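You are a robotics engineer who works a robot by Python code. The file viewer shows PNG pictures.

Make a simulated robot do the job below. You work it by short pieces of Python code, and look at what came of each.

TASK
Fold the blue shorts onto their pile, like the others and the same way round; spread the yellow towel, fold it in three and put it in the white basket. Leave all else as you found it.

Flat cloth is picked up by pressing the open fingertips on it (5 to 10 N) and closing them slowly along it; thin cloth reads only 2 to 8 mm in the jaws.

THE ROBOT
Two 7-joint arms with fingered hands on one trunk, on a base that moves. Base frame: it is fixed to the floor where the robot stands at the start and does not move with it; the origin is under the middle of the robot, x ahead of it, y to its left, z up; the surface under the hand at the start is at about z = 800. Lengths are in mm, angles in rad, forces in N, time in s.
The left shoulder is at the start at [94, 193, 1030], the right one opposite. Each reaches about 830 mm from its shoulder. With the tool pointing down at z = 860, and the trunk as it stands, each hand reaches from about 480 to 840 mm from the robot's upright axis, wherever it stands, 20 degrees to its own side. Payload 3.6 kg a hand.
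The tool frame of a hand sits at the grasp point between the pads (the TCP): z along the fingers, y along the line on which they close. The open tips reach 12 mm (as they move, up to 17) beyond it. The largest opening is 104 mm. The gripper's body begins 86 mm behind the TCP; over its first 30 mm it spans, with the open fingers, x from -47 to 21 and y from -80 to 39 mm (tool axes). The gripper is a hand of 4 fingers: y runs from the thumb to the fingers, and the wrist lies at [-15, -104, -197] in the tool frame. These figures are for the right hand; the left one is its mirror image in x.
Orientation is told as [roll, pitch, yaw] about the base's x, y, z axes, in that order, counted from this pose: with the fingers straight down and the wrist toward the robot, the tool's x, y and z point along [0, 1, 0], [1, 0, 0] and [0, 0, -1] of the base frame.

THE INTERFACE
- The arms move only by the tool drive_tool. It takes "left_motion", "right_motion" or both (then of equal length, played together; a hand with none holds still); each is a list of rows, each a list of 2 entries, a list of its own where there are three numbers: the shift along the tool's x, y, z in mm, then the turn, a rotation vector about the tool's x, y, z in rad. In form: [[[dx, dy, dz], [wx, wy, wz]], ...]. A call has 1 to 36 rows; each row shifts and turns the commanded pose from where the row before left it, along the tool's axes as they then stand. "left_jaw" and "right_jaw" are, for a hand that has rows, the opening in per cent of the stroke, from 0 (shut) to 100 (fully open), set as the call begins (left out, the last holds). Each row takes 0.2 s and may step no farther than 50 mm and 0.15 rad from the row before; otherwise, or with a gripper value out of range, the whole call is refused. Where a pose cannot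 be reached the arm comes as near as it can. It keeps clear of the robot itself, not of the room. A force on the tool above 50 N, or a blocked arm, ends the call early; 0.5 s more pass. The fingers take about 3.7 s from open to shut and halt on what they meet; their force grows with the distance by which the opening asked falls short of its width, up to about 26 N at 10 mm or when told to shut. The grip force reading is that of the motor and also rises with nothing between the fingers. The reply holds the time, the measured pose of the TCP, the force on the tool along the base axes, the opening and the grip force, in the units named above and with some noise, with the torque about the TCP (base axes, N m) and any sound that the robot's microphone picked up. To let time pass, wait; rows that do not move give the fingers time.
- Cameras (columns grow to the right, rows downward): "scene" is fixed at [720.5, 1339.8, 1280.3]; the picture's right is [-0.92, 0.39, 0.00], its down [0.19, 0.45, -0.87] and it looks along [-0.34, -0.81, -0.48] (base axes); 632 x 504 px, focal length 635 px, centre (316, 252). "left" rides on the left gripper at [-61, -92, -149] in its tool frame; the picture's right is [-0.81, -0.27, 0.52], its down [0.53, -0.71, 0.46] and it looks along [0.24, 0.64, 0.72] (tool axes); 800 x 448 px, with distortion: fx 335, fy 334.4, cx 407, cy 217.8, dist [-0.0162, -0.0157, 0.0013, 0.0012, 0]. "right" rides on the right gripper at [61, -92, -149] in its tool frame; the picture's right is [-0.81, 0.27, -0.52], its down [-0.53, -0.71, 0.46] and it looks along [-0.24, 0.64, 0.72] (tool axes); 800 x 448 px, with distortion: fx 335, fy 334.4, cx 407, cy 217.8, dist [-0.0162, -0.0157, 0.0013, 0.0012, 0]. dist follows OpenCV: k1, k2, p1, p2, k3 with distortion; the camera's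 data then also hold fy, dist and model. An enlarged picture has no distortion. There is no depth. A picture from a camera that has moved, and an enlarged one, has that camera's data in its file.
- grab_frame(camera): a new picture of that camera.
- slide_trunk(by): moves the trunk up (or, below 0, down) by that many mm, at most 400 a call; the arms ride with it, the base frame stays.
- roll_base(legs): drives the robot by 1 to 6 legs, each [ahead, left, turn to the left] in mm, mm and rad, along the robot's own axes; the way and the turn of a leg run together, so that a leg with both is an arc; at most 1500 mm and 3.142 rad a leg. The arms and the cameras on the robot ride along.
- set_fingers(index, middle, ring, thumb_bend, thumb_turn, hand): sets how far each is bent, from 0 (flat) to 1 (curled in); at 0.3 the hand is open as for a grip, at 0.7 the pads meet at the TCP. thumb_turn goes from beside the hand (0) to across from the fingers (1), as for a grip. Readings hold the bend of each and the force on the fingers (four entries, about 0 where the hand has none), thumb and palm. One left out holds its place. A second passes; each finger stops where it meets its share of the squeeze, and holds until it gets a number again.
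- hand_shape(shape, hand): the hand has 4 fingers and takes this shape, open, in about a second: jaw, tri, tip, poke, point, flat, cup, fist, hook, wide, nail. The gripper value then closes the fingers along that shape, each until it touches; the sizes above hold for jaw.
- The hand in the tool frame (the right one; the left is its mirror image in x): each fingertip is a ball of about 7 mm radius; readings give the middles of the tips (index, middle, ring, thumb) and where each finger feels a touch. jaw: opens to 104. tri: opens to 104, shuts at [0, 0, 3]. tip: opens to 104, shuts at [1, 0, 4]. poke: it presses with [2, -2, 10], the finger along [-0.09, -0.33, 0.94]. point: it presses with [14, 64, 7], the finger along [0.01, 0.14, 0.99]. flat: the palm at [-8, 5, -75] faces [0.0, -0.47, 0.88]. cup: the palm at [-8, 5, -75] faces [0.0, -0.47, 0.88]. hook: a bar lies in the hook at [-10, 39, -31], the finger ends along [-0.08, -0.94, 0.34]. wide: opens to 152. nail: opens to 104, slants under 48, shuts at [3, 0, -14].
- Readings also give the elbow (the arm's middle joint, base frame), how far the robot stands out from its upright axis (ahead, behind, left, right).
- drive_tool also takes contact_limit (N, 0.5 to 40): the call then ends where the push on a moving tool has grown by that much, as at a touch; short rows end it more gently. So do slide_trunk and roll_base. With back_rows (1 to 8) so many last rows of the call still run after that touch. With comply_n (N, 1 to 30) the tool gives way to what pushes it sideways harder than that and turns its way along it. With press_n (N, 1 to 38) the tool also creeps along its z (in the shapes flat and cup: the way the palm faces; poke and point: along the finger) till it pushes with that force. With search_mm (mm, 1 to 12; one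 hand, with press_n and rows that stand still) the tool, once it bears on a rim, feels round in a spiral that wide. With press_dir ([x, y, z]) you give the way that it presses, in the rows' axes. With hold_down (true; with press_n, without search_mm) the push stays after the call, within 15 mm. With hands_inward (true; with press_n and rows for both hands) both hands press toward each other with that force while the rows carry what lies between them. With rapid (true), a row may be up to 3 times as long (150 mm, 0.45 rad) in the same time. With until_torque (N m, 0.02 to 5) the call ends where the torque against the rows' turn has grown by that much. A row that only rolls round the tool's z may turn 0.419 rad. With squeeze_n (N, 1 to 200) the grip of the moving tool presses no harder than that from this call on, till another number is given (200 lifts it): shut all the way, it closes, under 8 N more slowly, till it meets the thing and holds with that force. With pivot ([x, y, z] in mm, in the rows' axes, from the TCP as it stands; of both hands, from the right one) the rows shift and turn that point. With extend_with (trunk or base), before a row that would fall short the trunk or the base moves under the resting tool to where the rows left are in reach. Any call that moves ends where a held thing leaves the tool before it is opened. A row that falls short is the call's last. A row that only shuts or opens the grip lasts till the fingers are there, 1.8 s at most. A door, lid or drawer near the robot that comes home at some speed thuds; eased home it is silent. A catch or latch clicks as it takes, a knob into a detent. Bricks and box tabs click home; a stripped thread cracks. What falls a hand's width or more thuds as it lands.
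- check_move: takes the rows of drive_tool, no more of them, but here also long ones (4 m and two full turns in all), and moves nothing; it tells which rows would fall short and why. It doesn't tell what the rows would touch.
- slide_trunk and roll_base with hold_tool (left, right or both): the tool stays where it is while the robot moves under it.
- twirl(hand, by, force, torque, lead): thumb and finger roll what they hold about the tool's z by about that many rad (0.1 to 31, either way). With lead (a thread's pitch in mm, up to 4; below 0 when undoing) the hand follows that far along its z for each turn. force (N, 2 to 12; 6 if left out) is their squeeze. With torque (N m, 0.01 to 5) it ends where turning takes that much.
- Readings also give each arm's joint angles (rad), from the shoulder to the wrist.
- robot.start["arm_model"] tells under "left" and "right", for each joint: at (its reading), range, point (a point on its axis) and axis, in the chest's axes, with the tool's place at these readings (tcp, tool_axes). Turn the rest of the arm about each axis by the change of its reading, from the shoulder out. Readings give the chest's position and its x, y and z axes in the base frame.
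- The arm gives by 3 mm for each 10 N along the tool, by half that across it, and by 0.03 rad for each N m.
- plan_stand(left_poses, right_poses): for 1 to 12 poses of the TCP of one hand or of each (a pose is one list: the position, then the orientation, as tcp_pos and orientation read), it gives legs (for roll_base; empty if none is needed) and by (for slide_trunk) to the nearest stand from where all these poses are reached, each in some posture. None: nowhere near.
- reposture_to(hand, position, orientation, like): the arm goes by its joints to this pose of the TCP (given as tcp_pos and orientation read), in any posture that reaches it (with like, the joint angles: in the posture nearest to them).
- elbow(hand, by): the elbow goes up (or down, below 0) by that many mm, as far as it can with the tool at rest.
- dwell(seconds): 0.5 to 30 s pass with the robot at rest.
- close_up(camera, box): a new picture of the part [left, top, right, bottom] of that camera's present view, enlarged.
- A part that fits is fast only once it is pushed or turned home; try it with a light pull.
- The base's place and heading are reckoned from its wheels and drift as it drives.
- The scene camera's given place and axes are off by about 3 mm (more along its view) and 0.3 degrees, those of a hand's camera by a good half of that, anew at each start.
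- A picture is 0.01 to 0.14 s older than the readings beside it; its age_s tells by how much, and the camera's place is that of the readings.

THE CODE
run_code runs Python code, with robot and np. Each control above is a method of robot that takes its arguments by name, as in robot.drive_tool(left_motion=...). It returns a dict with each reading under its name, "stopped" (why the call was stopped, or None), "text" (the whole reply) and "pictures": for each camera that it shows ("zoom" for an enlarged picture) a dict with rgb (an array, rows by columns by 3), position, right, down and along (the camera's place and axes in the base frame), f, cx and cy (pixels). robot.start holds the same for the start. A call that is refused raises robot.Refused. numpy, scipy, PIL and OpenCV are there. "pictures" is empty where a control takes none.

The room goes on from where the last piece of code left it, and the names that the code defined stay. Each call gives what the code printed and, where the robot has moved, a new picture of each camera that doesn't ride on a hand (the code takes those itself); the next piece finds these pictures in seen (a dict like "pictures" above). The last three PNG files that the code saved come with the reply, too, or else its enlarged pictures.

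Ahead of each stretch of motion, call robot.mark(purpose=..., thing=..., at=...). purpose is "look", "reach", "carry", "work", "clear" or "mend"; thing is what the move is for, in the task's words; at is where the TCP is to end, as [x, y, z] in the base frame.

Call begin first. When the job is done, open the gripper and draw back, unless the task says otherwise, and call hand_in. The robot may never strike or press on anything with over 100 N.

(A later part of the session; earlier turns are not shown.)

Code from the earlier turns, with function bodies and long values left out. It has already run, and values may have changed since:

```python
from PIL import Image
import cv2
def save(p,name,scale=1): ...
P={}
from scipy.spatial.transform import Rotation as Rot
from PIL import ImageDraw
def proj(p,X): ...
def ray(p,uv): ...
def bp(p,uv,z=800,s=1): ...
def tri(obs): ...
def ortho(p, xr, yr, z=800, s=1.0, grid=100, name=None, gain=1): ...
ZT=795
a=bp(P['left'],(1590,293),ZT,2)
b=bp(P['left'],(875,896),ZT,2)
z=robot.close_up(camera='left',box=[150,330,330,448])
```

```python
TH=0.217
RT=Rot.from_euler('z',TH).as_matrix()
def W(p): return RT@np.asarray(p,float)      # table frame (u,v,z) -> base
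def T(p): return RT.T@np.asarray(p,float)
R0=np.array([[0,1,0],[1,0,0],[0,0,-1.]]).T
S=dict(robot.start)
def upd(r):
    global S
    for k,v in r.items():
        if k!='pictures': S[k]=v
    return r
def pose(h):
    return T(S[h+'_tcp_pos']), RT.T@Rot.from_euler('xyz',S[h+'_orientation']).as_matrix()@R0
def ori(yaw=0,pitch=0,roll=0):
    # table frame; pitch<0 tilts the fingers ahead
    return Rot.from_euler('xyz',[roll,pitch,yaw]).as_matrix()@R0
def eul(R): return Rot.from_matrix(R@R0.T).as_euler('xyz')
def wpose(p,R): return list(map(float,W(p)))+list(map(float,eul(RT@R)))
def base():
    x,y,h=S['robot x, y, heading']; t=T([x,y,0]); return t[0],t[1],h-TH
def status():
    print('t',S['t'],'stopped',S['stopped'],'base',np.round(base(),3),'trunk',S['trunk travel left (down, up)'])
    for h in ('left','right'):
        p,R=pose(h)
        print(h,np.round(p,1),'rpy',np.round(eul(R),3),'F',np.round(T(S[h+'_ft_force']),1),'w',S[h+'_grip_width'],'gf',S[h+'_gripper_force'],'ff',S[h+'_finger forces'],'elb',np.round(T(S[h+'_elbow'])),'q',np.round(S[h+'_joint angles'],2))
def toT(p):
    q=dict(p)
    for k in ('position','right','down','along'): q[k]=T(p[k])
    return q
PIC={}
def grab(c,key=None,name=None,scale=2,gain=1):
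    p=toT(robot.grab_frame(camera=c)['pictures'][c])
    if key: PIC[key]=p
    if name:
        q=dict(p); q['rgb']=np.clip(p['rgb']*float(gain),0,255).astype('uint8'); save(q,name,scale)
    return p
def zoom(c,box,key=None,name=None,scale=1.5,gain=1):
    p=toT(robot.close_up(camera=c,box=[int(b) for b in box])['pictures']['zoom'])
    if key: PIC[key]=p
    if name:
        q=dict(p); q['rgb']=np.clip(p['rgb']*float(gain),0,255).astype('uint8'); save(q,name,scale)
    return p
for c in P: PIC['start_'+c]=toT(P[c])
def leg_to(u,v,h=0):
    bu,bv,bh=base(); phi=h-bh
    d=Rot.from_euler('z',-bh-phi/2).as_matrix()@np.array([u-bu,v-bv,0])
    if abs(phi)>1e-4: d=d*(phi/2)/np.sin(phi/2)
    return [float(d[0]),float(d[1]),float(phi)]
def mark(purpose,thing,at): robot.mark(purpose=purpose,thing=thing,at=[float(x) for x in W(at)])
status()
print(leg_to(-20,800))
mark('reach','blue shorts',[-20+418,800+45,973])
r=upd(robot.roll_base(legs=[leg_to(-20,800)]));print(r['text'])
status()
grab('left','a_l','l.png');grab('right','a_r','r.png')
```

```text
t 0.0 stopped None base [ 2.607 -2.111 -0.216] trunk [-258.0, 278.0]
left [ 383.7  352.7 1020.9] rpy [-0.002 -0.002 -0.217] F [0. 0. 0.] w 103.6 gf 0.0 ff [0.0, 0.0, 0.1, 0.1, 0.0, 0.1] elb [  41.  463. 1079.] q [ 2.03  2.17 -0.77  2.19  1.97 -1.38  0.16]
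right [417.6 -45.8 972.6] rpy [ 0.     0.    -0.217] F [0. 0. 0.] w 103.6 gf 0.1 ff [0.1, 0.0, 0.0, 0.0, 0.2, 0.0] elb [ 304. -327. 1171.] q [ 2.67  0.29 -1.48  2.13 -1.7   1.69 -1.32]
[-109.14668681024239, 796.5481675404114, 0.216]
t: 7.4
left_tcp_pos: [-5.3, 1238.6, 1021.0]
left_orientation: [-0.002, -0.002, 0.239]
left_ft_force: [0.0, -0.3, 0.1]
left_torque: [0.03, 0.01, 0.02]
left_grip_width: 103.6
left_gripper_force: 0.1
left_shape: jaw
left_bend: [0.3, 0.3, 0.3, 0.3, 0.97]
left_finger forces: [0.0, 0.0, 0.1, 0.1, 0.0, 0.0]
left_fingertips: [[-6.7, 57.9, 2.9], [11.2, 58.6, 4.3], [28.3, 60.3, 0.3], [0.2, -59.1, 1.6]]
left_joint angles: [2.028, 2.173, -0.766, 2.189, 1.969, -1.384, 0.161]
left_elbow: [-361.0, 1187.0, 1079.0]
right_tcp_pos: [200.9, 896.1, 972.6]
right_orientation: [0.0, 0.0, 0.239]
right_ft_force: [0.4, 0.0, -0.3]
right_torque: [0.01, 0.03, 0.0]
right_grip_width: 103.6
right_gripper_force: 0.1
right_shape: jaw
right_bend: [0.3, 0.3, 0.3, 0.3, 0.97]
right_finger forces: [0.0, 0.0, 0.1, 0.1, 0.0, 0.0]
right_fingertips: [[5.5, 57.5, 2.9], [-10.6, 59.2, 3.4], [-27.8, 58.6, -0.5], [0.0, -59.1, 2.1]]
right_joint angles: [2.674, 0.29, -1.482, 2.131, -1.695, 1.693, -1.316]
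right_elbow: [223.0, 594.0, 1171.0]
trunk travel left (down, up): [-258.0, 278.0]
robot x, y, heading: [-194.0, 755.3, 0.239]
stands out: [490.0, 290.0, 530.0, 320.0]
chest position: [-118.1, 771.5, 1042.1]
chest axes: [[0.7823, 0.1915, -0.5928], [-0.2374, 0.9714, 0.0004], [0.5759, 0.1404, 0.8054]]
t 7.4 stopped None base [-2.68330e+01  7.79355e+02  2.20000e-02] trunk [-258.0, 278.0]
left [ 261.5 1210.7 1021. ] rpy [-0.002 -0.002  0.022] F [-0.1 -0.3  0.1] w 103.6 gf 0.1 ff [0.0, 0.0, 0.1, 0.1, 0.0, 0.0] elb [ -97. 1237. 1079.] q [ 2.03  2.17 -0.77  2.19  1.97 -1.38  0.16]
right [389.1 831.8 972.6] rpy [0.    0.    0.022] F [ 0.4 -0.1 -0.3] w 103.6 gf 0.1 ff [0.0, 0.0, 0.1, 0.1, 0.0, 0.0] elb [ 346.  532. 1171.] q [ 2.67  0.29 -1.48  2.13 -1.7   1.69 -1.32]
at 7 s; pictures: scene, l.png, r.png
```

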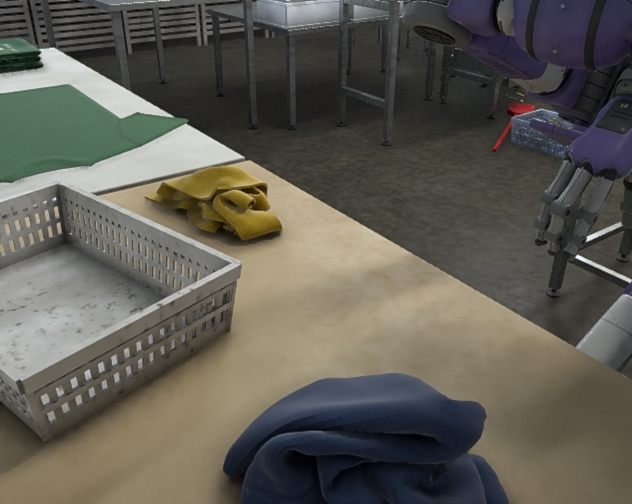

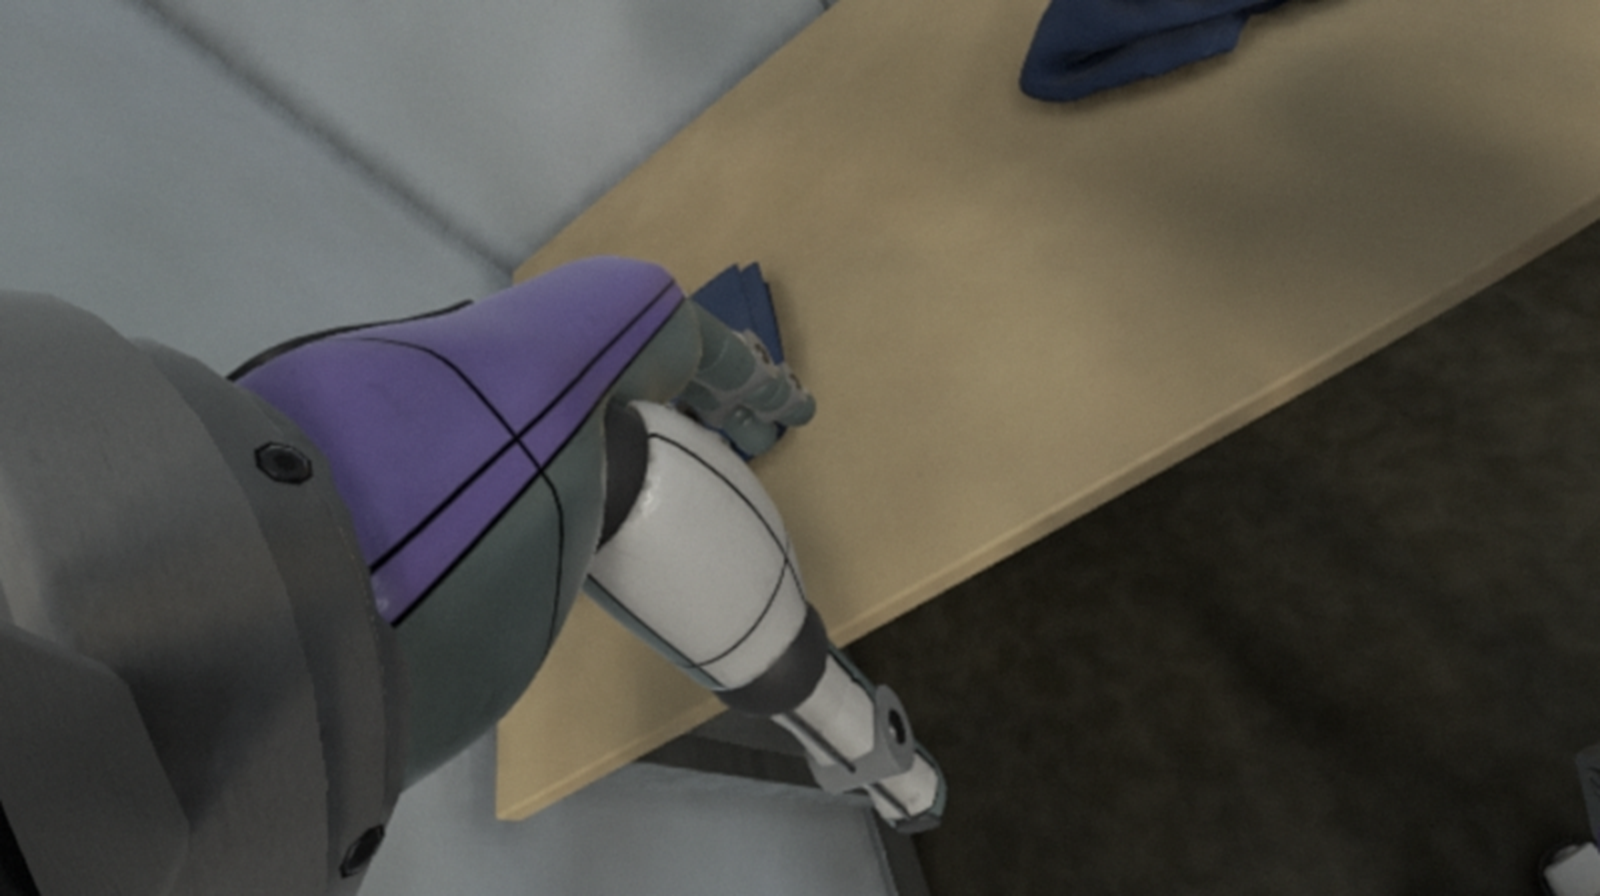

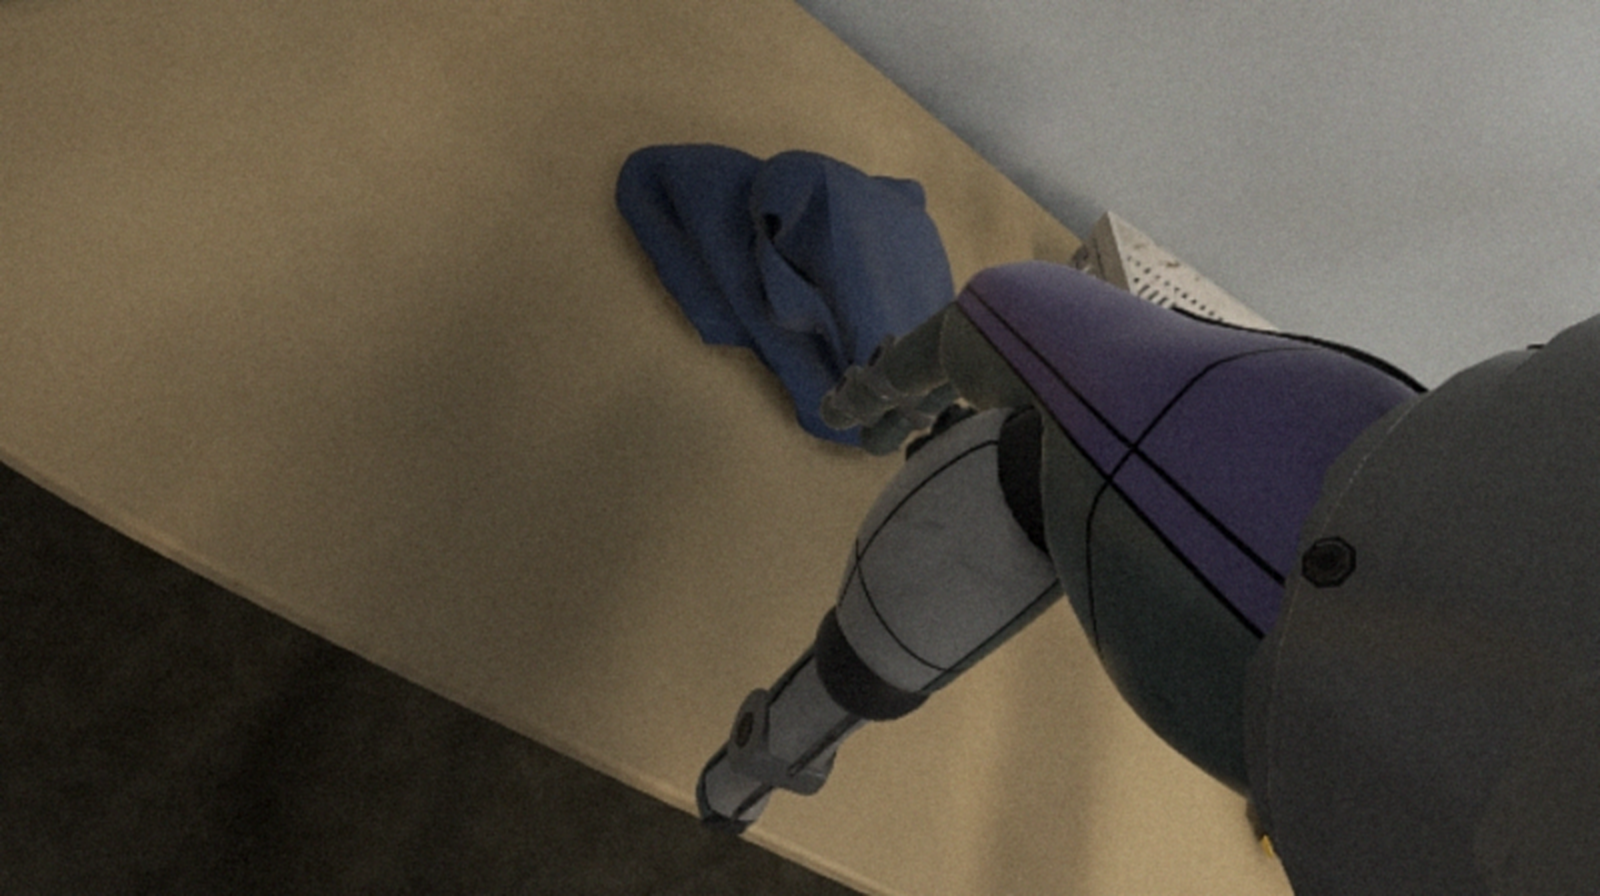

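```python
ortho(PIC['a_l'],(250,1200),(300,2000),z=ZT,s=0.9,name='ol.png',gain=1.3)
ortho(PIC['a_r'],(250,1200),(300,2000),z=ZT,s=0.9,name='or.png',gain=1.5)
zoom('right',[280,50,500,240],'a_rz','z1.png',2,gain=2)
```

```text
at 7 s; pictures: ol.png, or.png, z1.png
```

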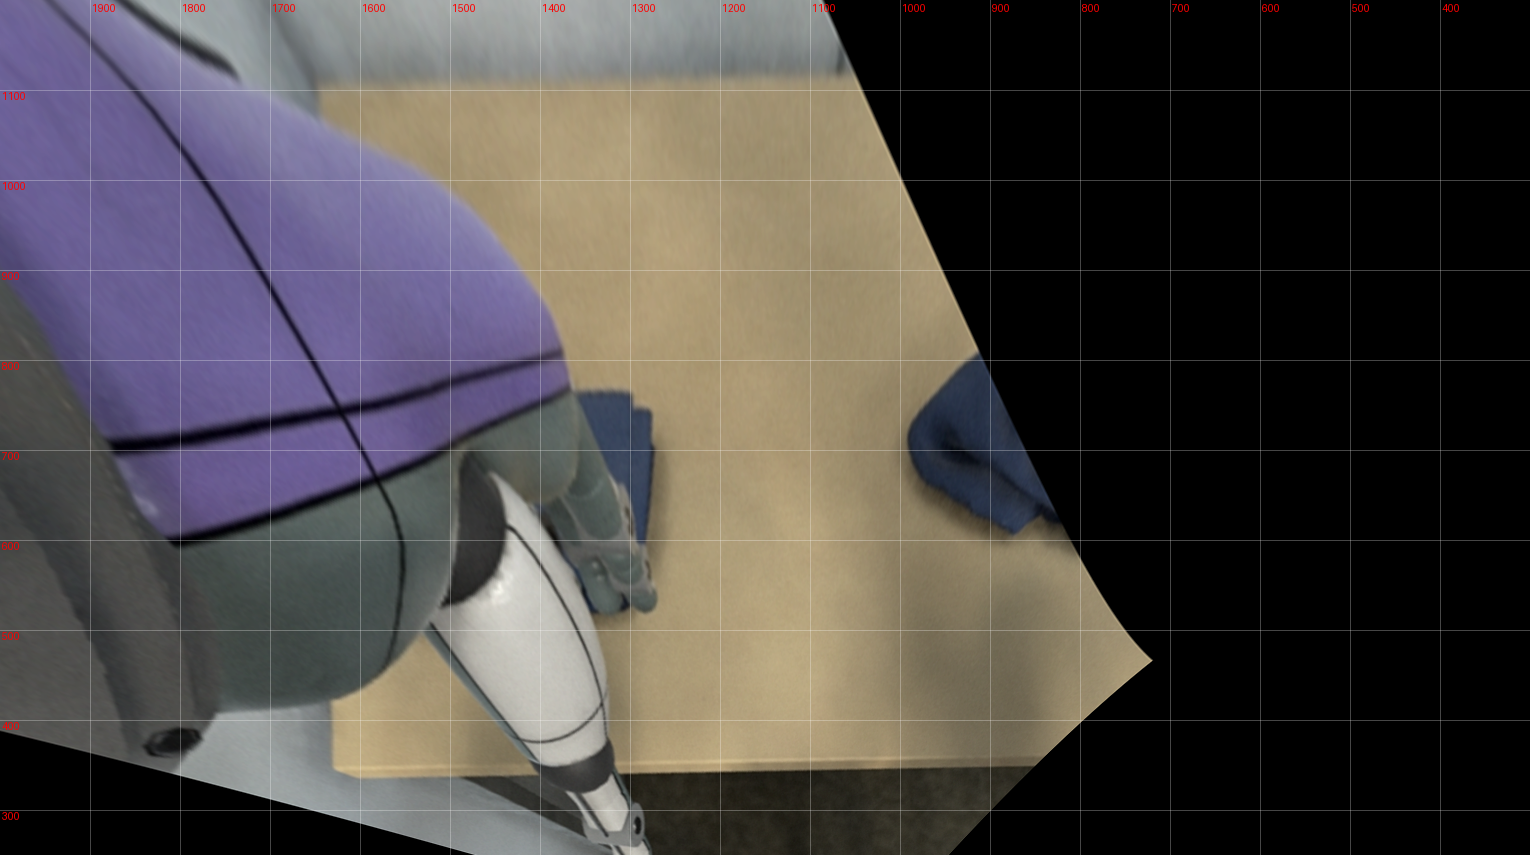

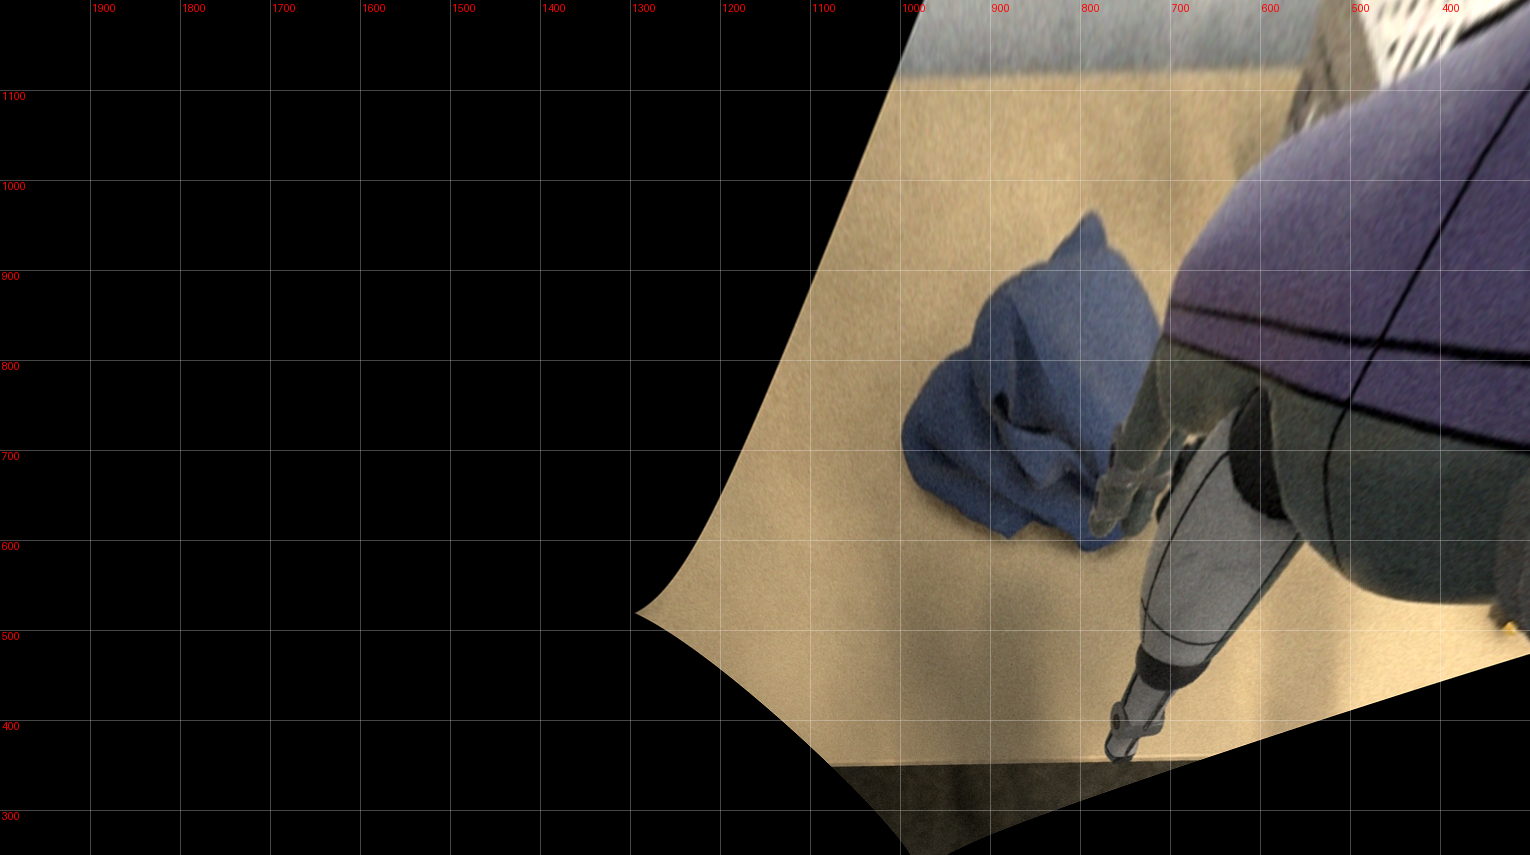

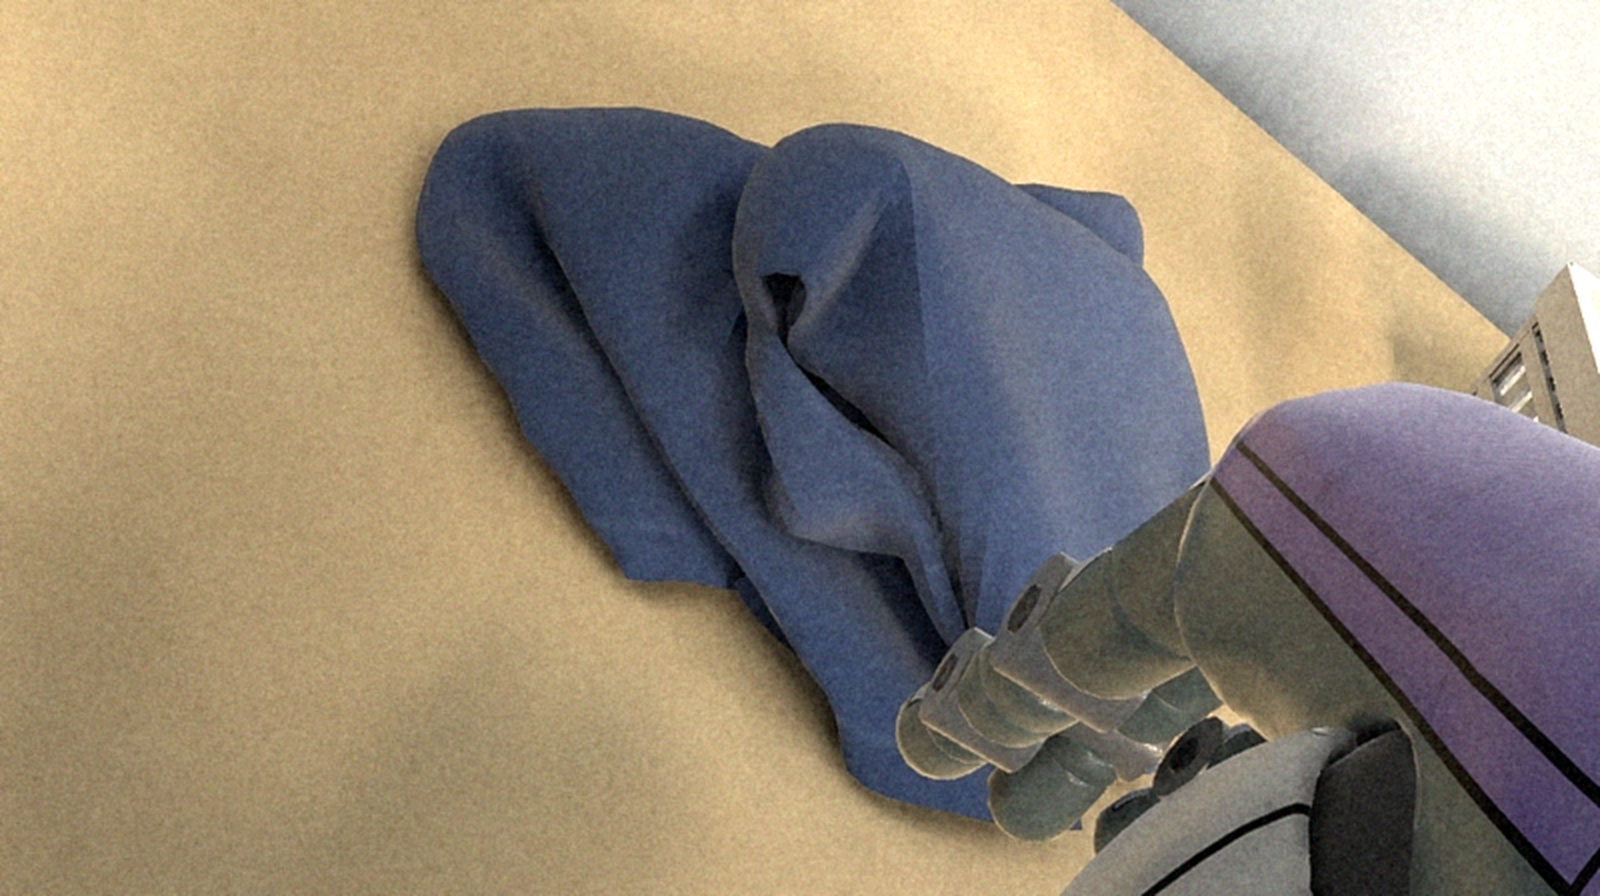

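```python
from scipy.spatial.transform import Slerp
from scipy.interpolate import PchipInterpolator
def path(h,wps,n=None,step=35,astep=0.11,ease=True,smooth=True,start=None):
    p0,Rr=start or pose(h)
    ps=[np.array(p0,float)];Rs=[Rr]
    for w in wps:
        if isinstance(w,tuple): p,R=w
        else: p,R=w,None
        ps.append(np.array(ps[-1] if p is None else p,float)); Rs.append(Rs[-1] if R is None else R)
    seg=[max(np.linalg.norm(ps[i+1]-ps[i])/step,Rot.from_matrix(Rs[i].T@Rs[i+1]).magnitude()/astep,1e-3) for i in range(len(ps)-1)]
    s=np.concatenate([[0],np.cumsum(seg)])
    if n is None: return int(np.ceil(s[-1]+(1.5 if ease and s[-1]>2 else 0)))
    wts=np.ones(n)
    if ease and n>=4: wts[0]=wts[-1]=0.45; wts[1]=wts[-2]=0.85
    t=np.clip(np.concatenate([[0],np.cumsum(wts)])/wts.sum()*s[-1],0,s[-1])
    ps=np.array(ps)
    Pp=PchipInterpolator(s,ps)(t) if smooth else np.stack([np.interp(t,s,ps[:,k]) for k in range(3)],1)
    RR=Slerp(s,Rot.from_matrix(Rs))(t).as_matrix()
    return Pp,RR
def rows_of(Pp,RR):
    return [[list(map(float,RR[i].T@(Pp[i+1]-Pp[i]))),list(map(float,Rot.from_matrix(RR[i].T@RR[i+1]).as_rotvec()))] for i in range(len(Pp)-1)]
ZR=[[0.,0.,0.],[0.,0.,0.]]
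def plan(left=None,right=None,n=None,still=0,**kw):
    hs={h:w for h,w in (('left',left),('right',right)) if w is not None}
    if n is None: n=max(max(path(h,w,**kw) for h,w in hs.items()),1)
    while True:
        out={h+'_motion':rows_of(*path(h,w,n=n,**kw))+[ZR]*still for h,w in hs.items()}
        if all(np.linalg.norm(r[0])<=49.5 and np.linalg.norm(r[1])<=0.149 for m in out.values() for r in m): return out
        n+=1
def chk(**kw):
    m=plan(**kw); r=robot.check_move(**m); print(len(list(m.values())[0]),'rows:',r['text']); return r
def drive(m,quiet=False,**kw):
    r=upd(robot.drive_tool(**m,**kw))
    extra=[l for l in r['text'].split('\n') if l.split(':')[0] not in r or l.startswith('stopped')]
    if extra: print(extra)
    if not quiet: status()
    return r
def go(left=None,right=None,n=None,still=0,step=35,astep=0.11,ease=True,smooth=True,quiet=False,**kw):
    return drive(plan(left,right,n,still,step=step,astep=astep,ease=ease,smooth=smooth),quiet,**kw)
CAMOFF={'left':np.array([-61,-92,-149.]),'right':np.array([61,-92,-149.])}
def simcam(h,p,R):
    s=1 if h=='left' else -1
    q=dict(PIC['a_l']); q['position']=np.array(p)+R@CAMOFF[h]
    q['right']=R@np.array([-0.81,-0.27*s,0.52*s]);q['down']=R@np.array([0.53*s,-0.71,0.46]);q['along']=R@np.array([0.24*s,0.64,0.72]);return q
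for uv in [(872,812),(895,896)]: print('wall foot',bp(PIC['a_l'],uv,0,2))
pL=[520,1330,1010];RL=ori(0.75,0.15,0)
print(proj(simcam('left',pL,RL),[[520,1280,820],[760,1280,820],[760,1500,820],[520,1500,820]]))
pR=[600,730,1030];RR_=ori(0,0.15,0)
print(proj(simcam('right',pR,RR_),[[590,720,820],[900,720,820],[900,1000,820],[590,1000,820]]))
chk(left=[(pL,RL)],right=[(pR,RR_)])
```

```text
wall foot [ 409.96779102 1692.1889731     0.        ]
wall foot [ 284.59629044 1694.51531193    0.        ]
[[553.08283012 335.55442102]
 [597.39028683 113.80440915]
 [424.20200498 117.56889608]
 [369.64216482 279.49381825]]
[[312.89011121 334.64448697]
 [412.77102552 141.17649144]
 [245.4153727   21.31829599]
 [ 40.13575988 188.35006668]]
10 rows: every row is in reach
left fingertips at the last pose, as now bent (base frame): [[259.0, 1455.0, 998.0], [245.0, 1465.0, 997.0], [232.0, 1476.0, 1001.0], [188.0, 1363.0, 1017.0]]
right fingertips at the last pose, as now bent (base frame): [[483.0, 861.0, 1018.0], [487.0, 844.0, 1017.0], [492.0, 828.0, 1021.0], [371.0, 830.0, 1037.0]]
at 7 s; pictures: scene
```

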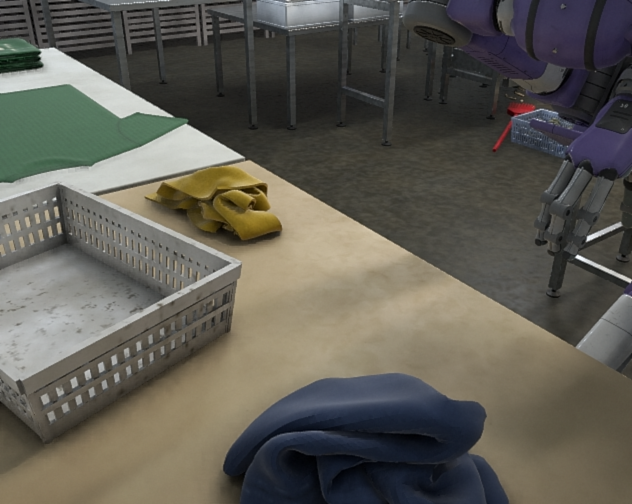

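```python
pL=[490,1400,1020];RL=ori(0.9,0.15,0)
print(proj(simcam('left',pL,RL),[[520,1280,820],[760,1280,820],[760,1500,820],[520,1500,820]]))
pR=[620,720,1030];RR_=ori(0,0.15,0)
r=chk(left=[(pL,RL)],right=[(pR,RR_)])
if 'every row' in r['text']:
    mark('look','pile of blue shorts',pL)
    go(left=[(pL,RL)],right=[(pR,RR_)])
    grab('left','b_l','l.png',gain=1.3);grab('right','b_r','r.png',gain=1.8)
```

```text
[[647.48470896 349.39372736]
 [722.84625851 111.42854969]
 [509.68462376  92.9831333 ]
 [434.68540488 260.21562183]]
10 rows: every row is in reach
left fingertips at the last pose, as now bent (base frame): [[207.0, 1522.0, 1008.0], [192.0, 1530.0, 1007.0], [178.0, 1539.0, 1011.0], [151.0, 1421.0, 1027.0]]
right fingertips at the last pose, as now bent (base frame): [[504.0, 855.0, 1018.0], [509.0, 839.0, 1017.0], [513.0, 822.0, 1021.0], [393.0, 824.0, 1037.0]]
t 9.9 stopped None base [-2.69100e+01  7.79474e+02  2.20000e-02] trunk [-258.0, 278.0]
left [ 489.9 1400.6 1019.9] rpy [0.    0.154 0.905] F [ 0.1  0.5 -0.1] w 103.6 gf 0.0 ff [0.0, 0.1, 0.0, 0.0, 0.1, 0.1] elb [ 236. 1232. 1056.] q [ 2.22  1.01 -0.56  0.88  0.56 -1.83  0.34]
right [ 619.5  720.5 1030.1] rpy [0.002 0.15  0.003] F [ 0.   0.2 -0.2] w 103.6 gf 0.0 ff [0.1, 0.0, 0.0, 0.0, 0.1, 0.1] elb [ 354.  512. 1143.] q [ 2.58  0.36 -1.5   1.17 -1.69  1.56 -2.31]
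at 10 s; pictures: scene, l.png, r.png
```

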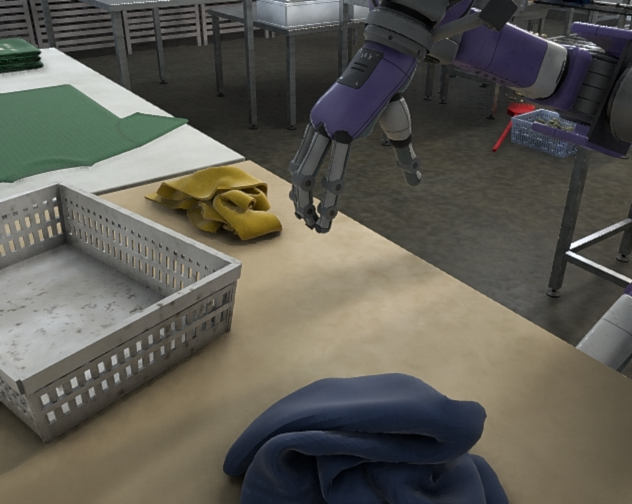

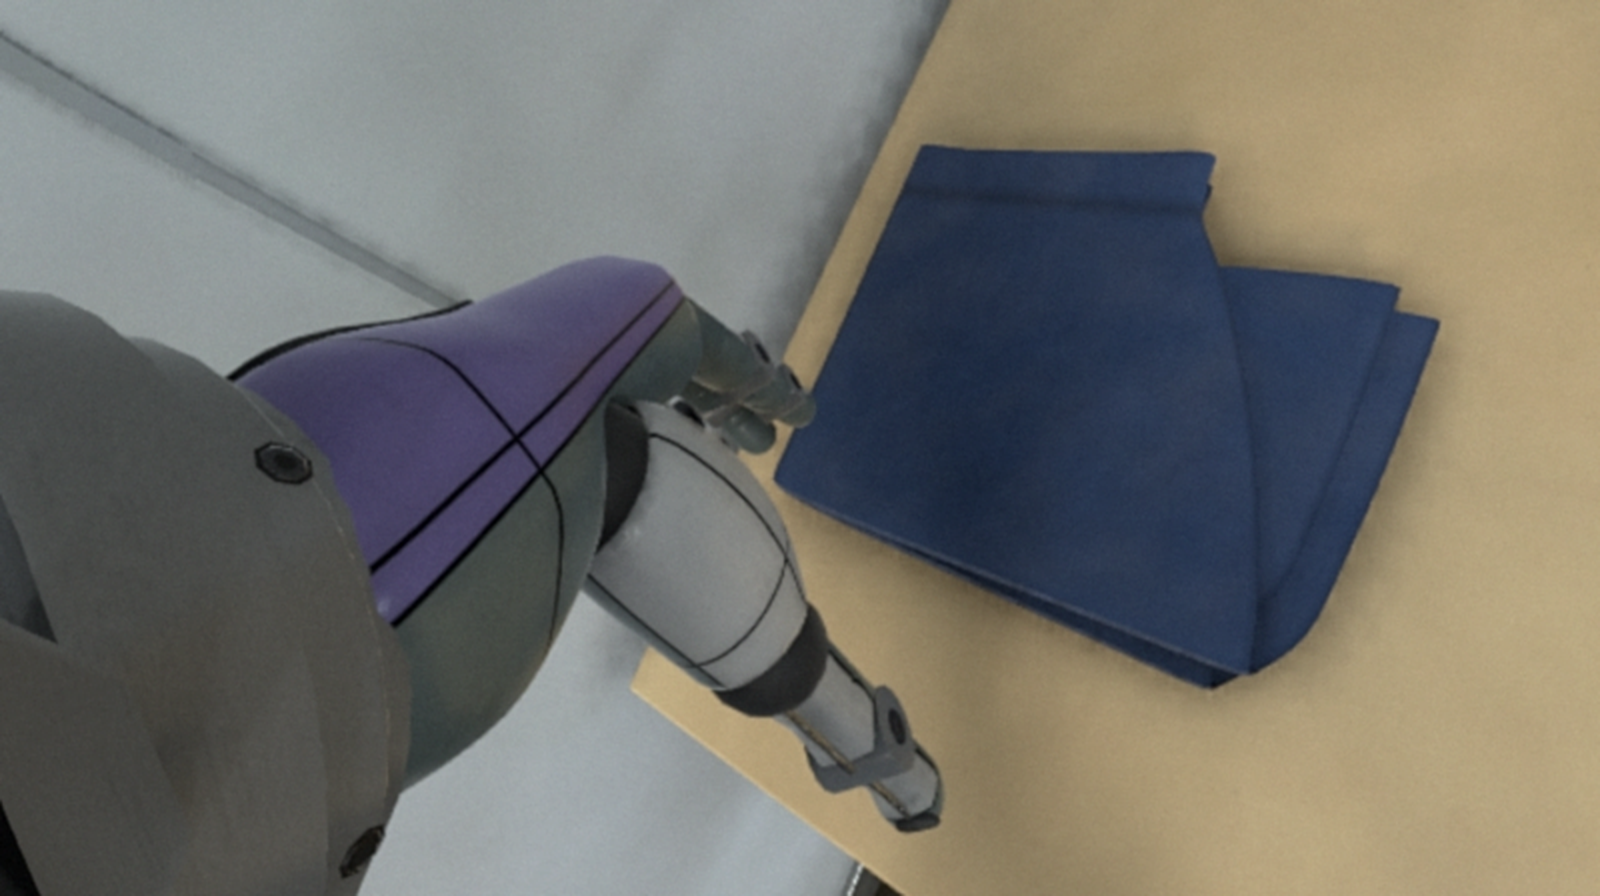

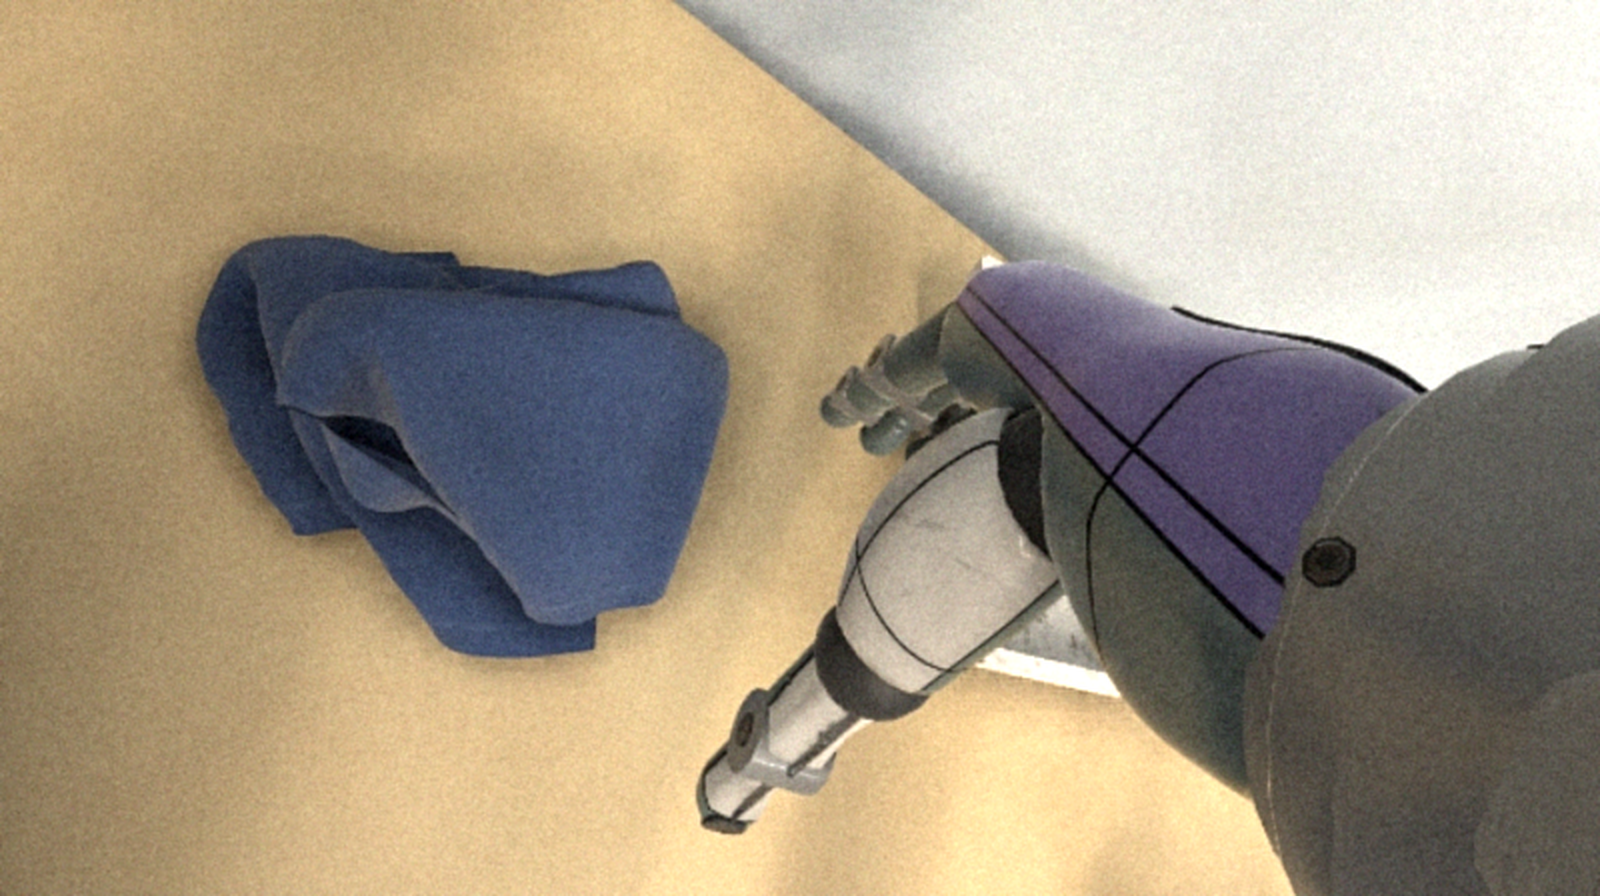

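```python
def zoomavg(c,box,k=4,key=None,name=None,scale=1.5,gain=1,gamma=1):
    ps=[zoom(c,box) for _ in range(k)]
    p=dict(ps[0]); f=np.mean([q['rgb'].astype(float) for q in ps],0)
    p['rgb']=np.clip(255*(f*gain/255)**gamma,0,255).astype('uint8')
    if key: PIC[key]=p
    if name: save(p,name,scale)
    return p
p=zoomavg('left',[370,55,740,360],key='pile',name='z1.png',scale=2,gain=2.2)
ortho(p,(450,850),(1200,1650),z=835,s=2.5,grid=50,name='o1.png')
p=zoomavg('right',[80,100,380,340],key='b_rz',name='z2.png',scale=2,gain=3)
```

```text
at 10 s; pictures: z1.png, o1.png, z2.png
```

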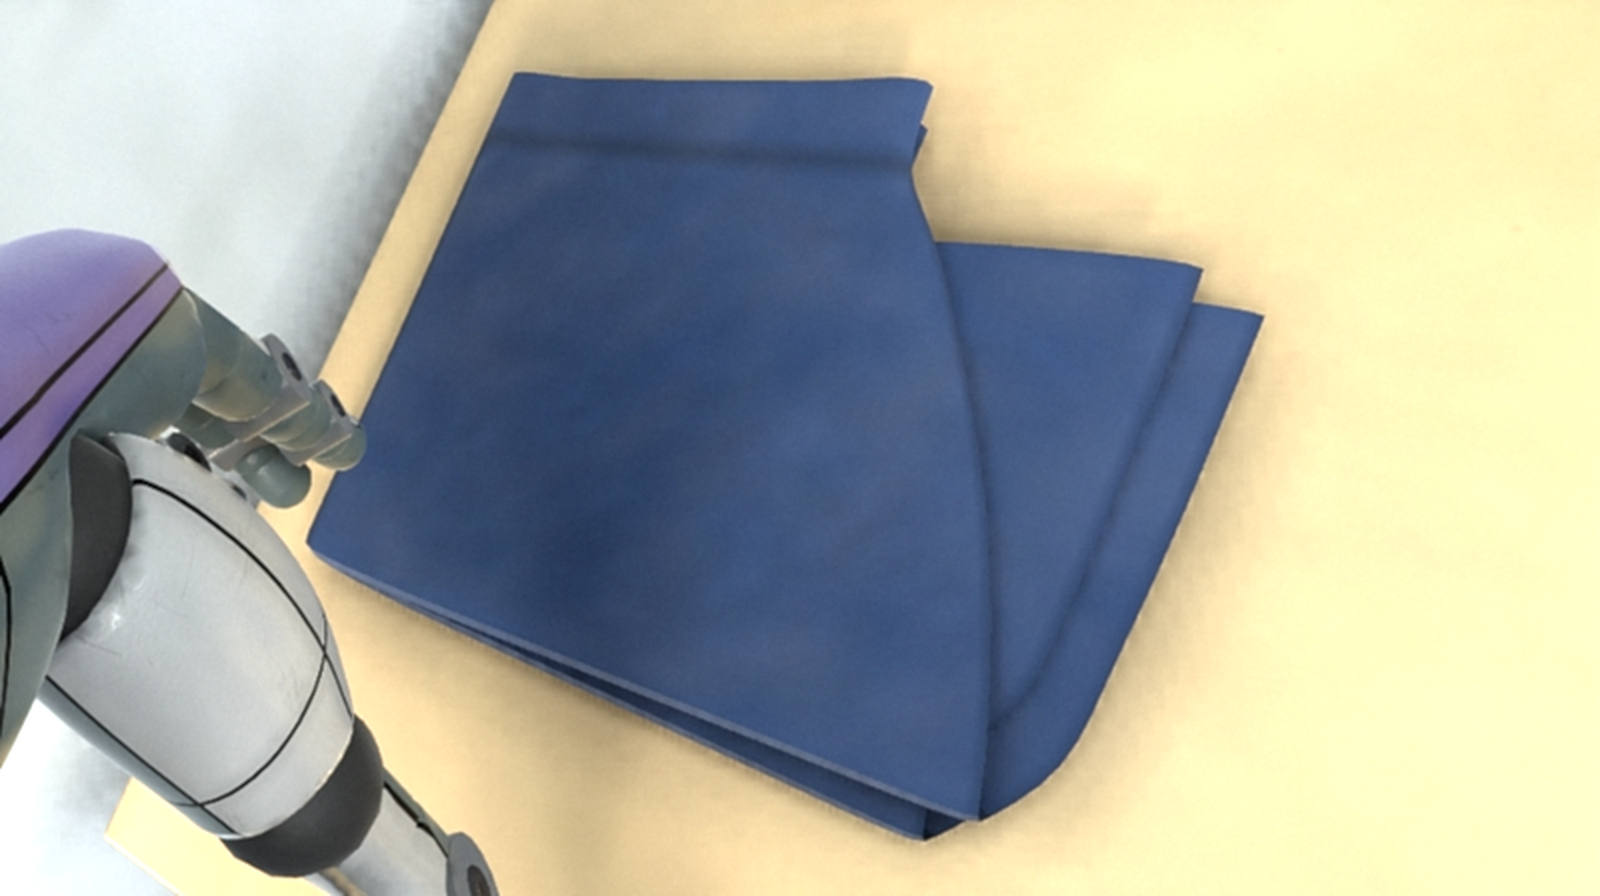

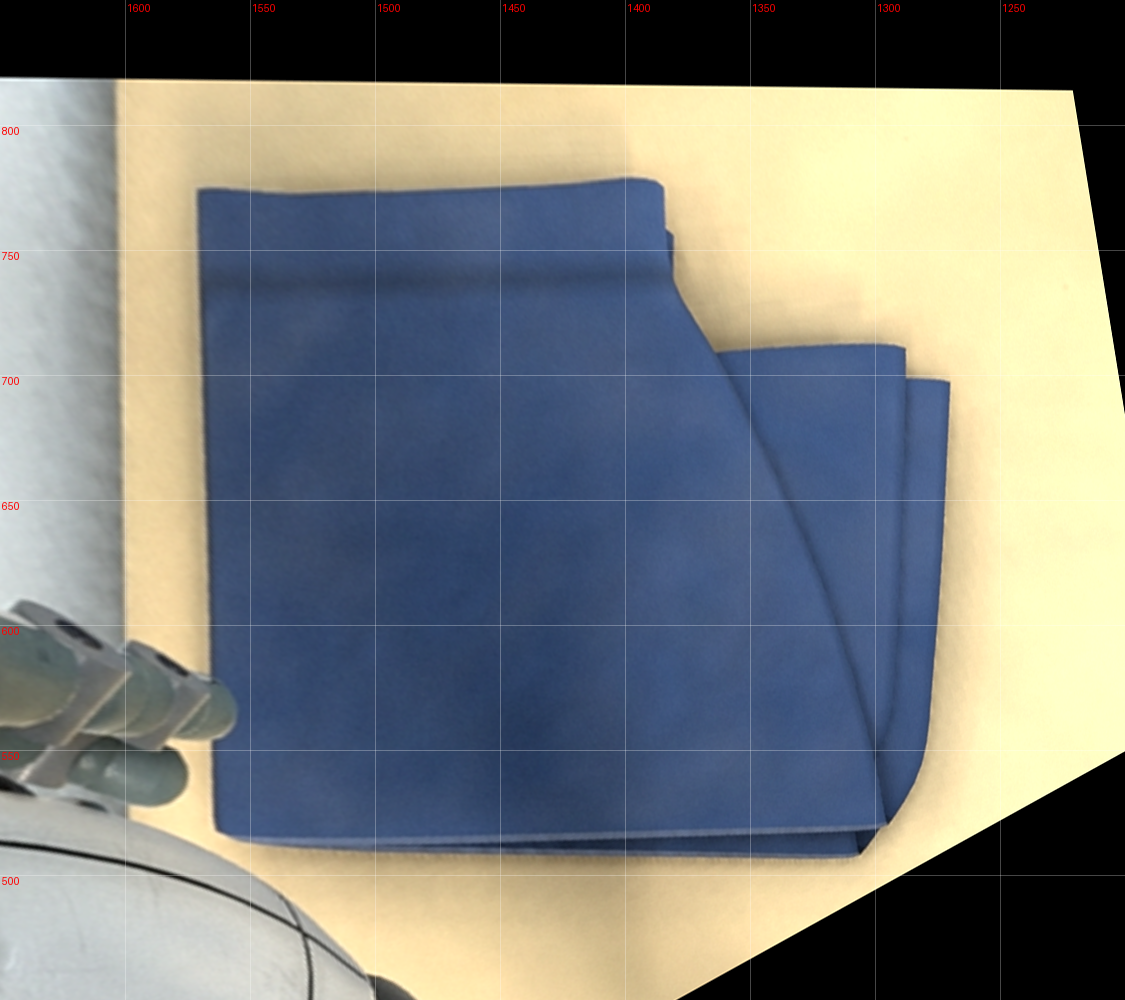

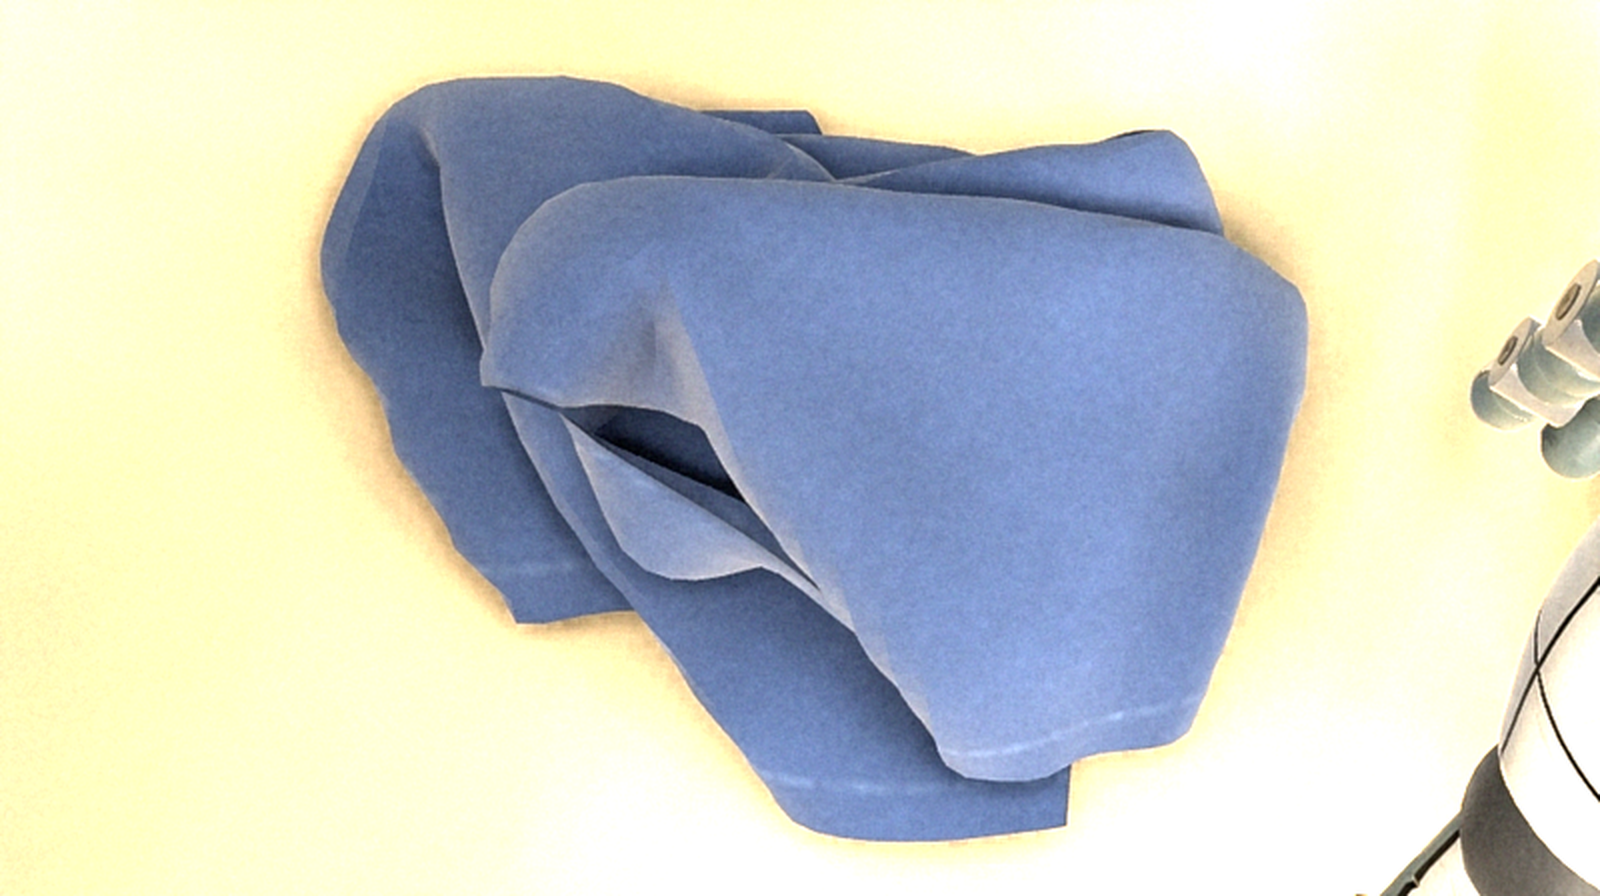

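```python
pp=PIC['pile']
print('upper hem corner',tri([(pp,(1203/2,268/2)),(PIC['a_l'],(738/2,263/2))]))
print('lower hem corner',tri([(pp,(1264/2,316/2)),(PIC['a_l'],(758/2,262/2))]))
print('table corner',tri([(pp,(106/2,830/2)),(PIC['a_l'],(497/2,815/2))]))
pL=[790,1050,1000];RL=ori(-1.0,0.0,0)
print(proj(simcam('left',pL,RL),[[590,720,820],[900,720,820],[900,1000,820],[590,1000,820]]))
r=chk(left=[(pL,RL)])
```

```text
upper hem corner (array([ 720.35488624, 1286.61633636,  821.14118931]), [0.8244706443687447, 0.8244706443689067])
lower hem corner (array([ 707.68439018, 1268.05726235,  817.50979846]), [0.30820150396867224, 0.3082015039681505])
table corner (array([ 347.2393536 , 1626.89112767,  797.39457752]), [0.5093586301822394, 0.5093586301825529])
[[723.40552293  41.78923028]
 [456.77375557 108.0836072 ]
 [421.00438168 287.08616475]
 [794.9564954  305.90394161]]
19 rows: left hand would fall short: row 11, 12, 13, 14, 15, 16, 17, 18, 19 (row 11: the arm is stretched; short by 8.0 mm and 0.035 rad; no clear posture reaches the last pose from here; it does with the base 200.0 mm ahead and 0.0 to the left; with extend_with the robot looks for a place from which the rows are in reach)
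left fingertips at the last pose, as now bent (base frame): [[581.0, 1149.0, 996.0], [594.0, 1160.0, 995.0], [607.0, 1171.0, 1000.0], [503.0, 1236.0, 998.0]]
at 10 s; pictures: scene
```

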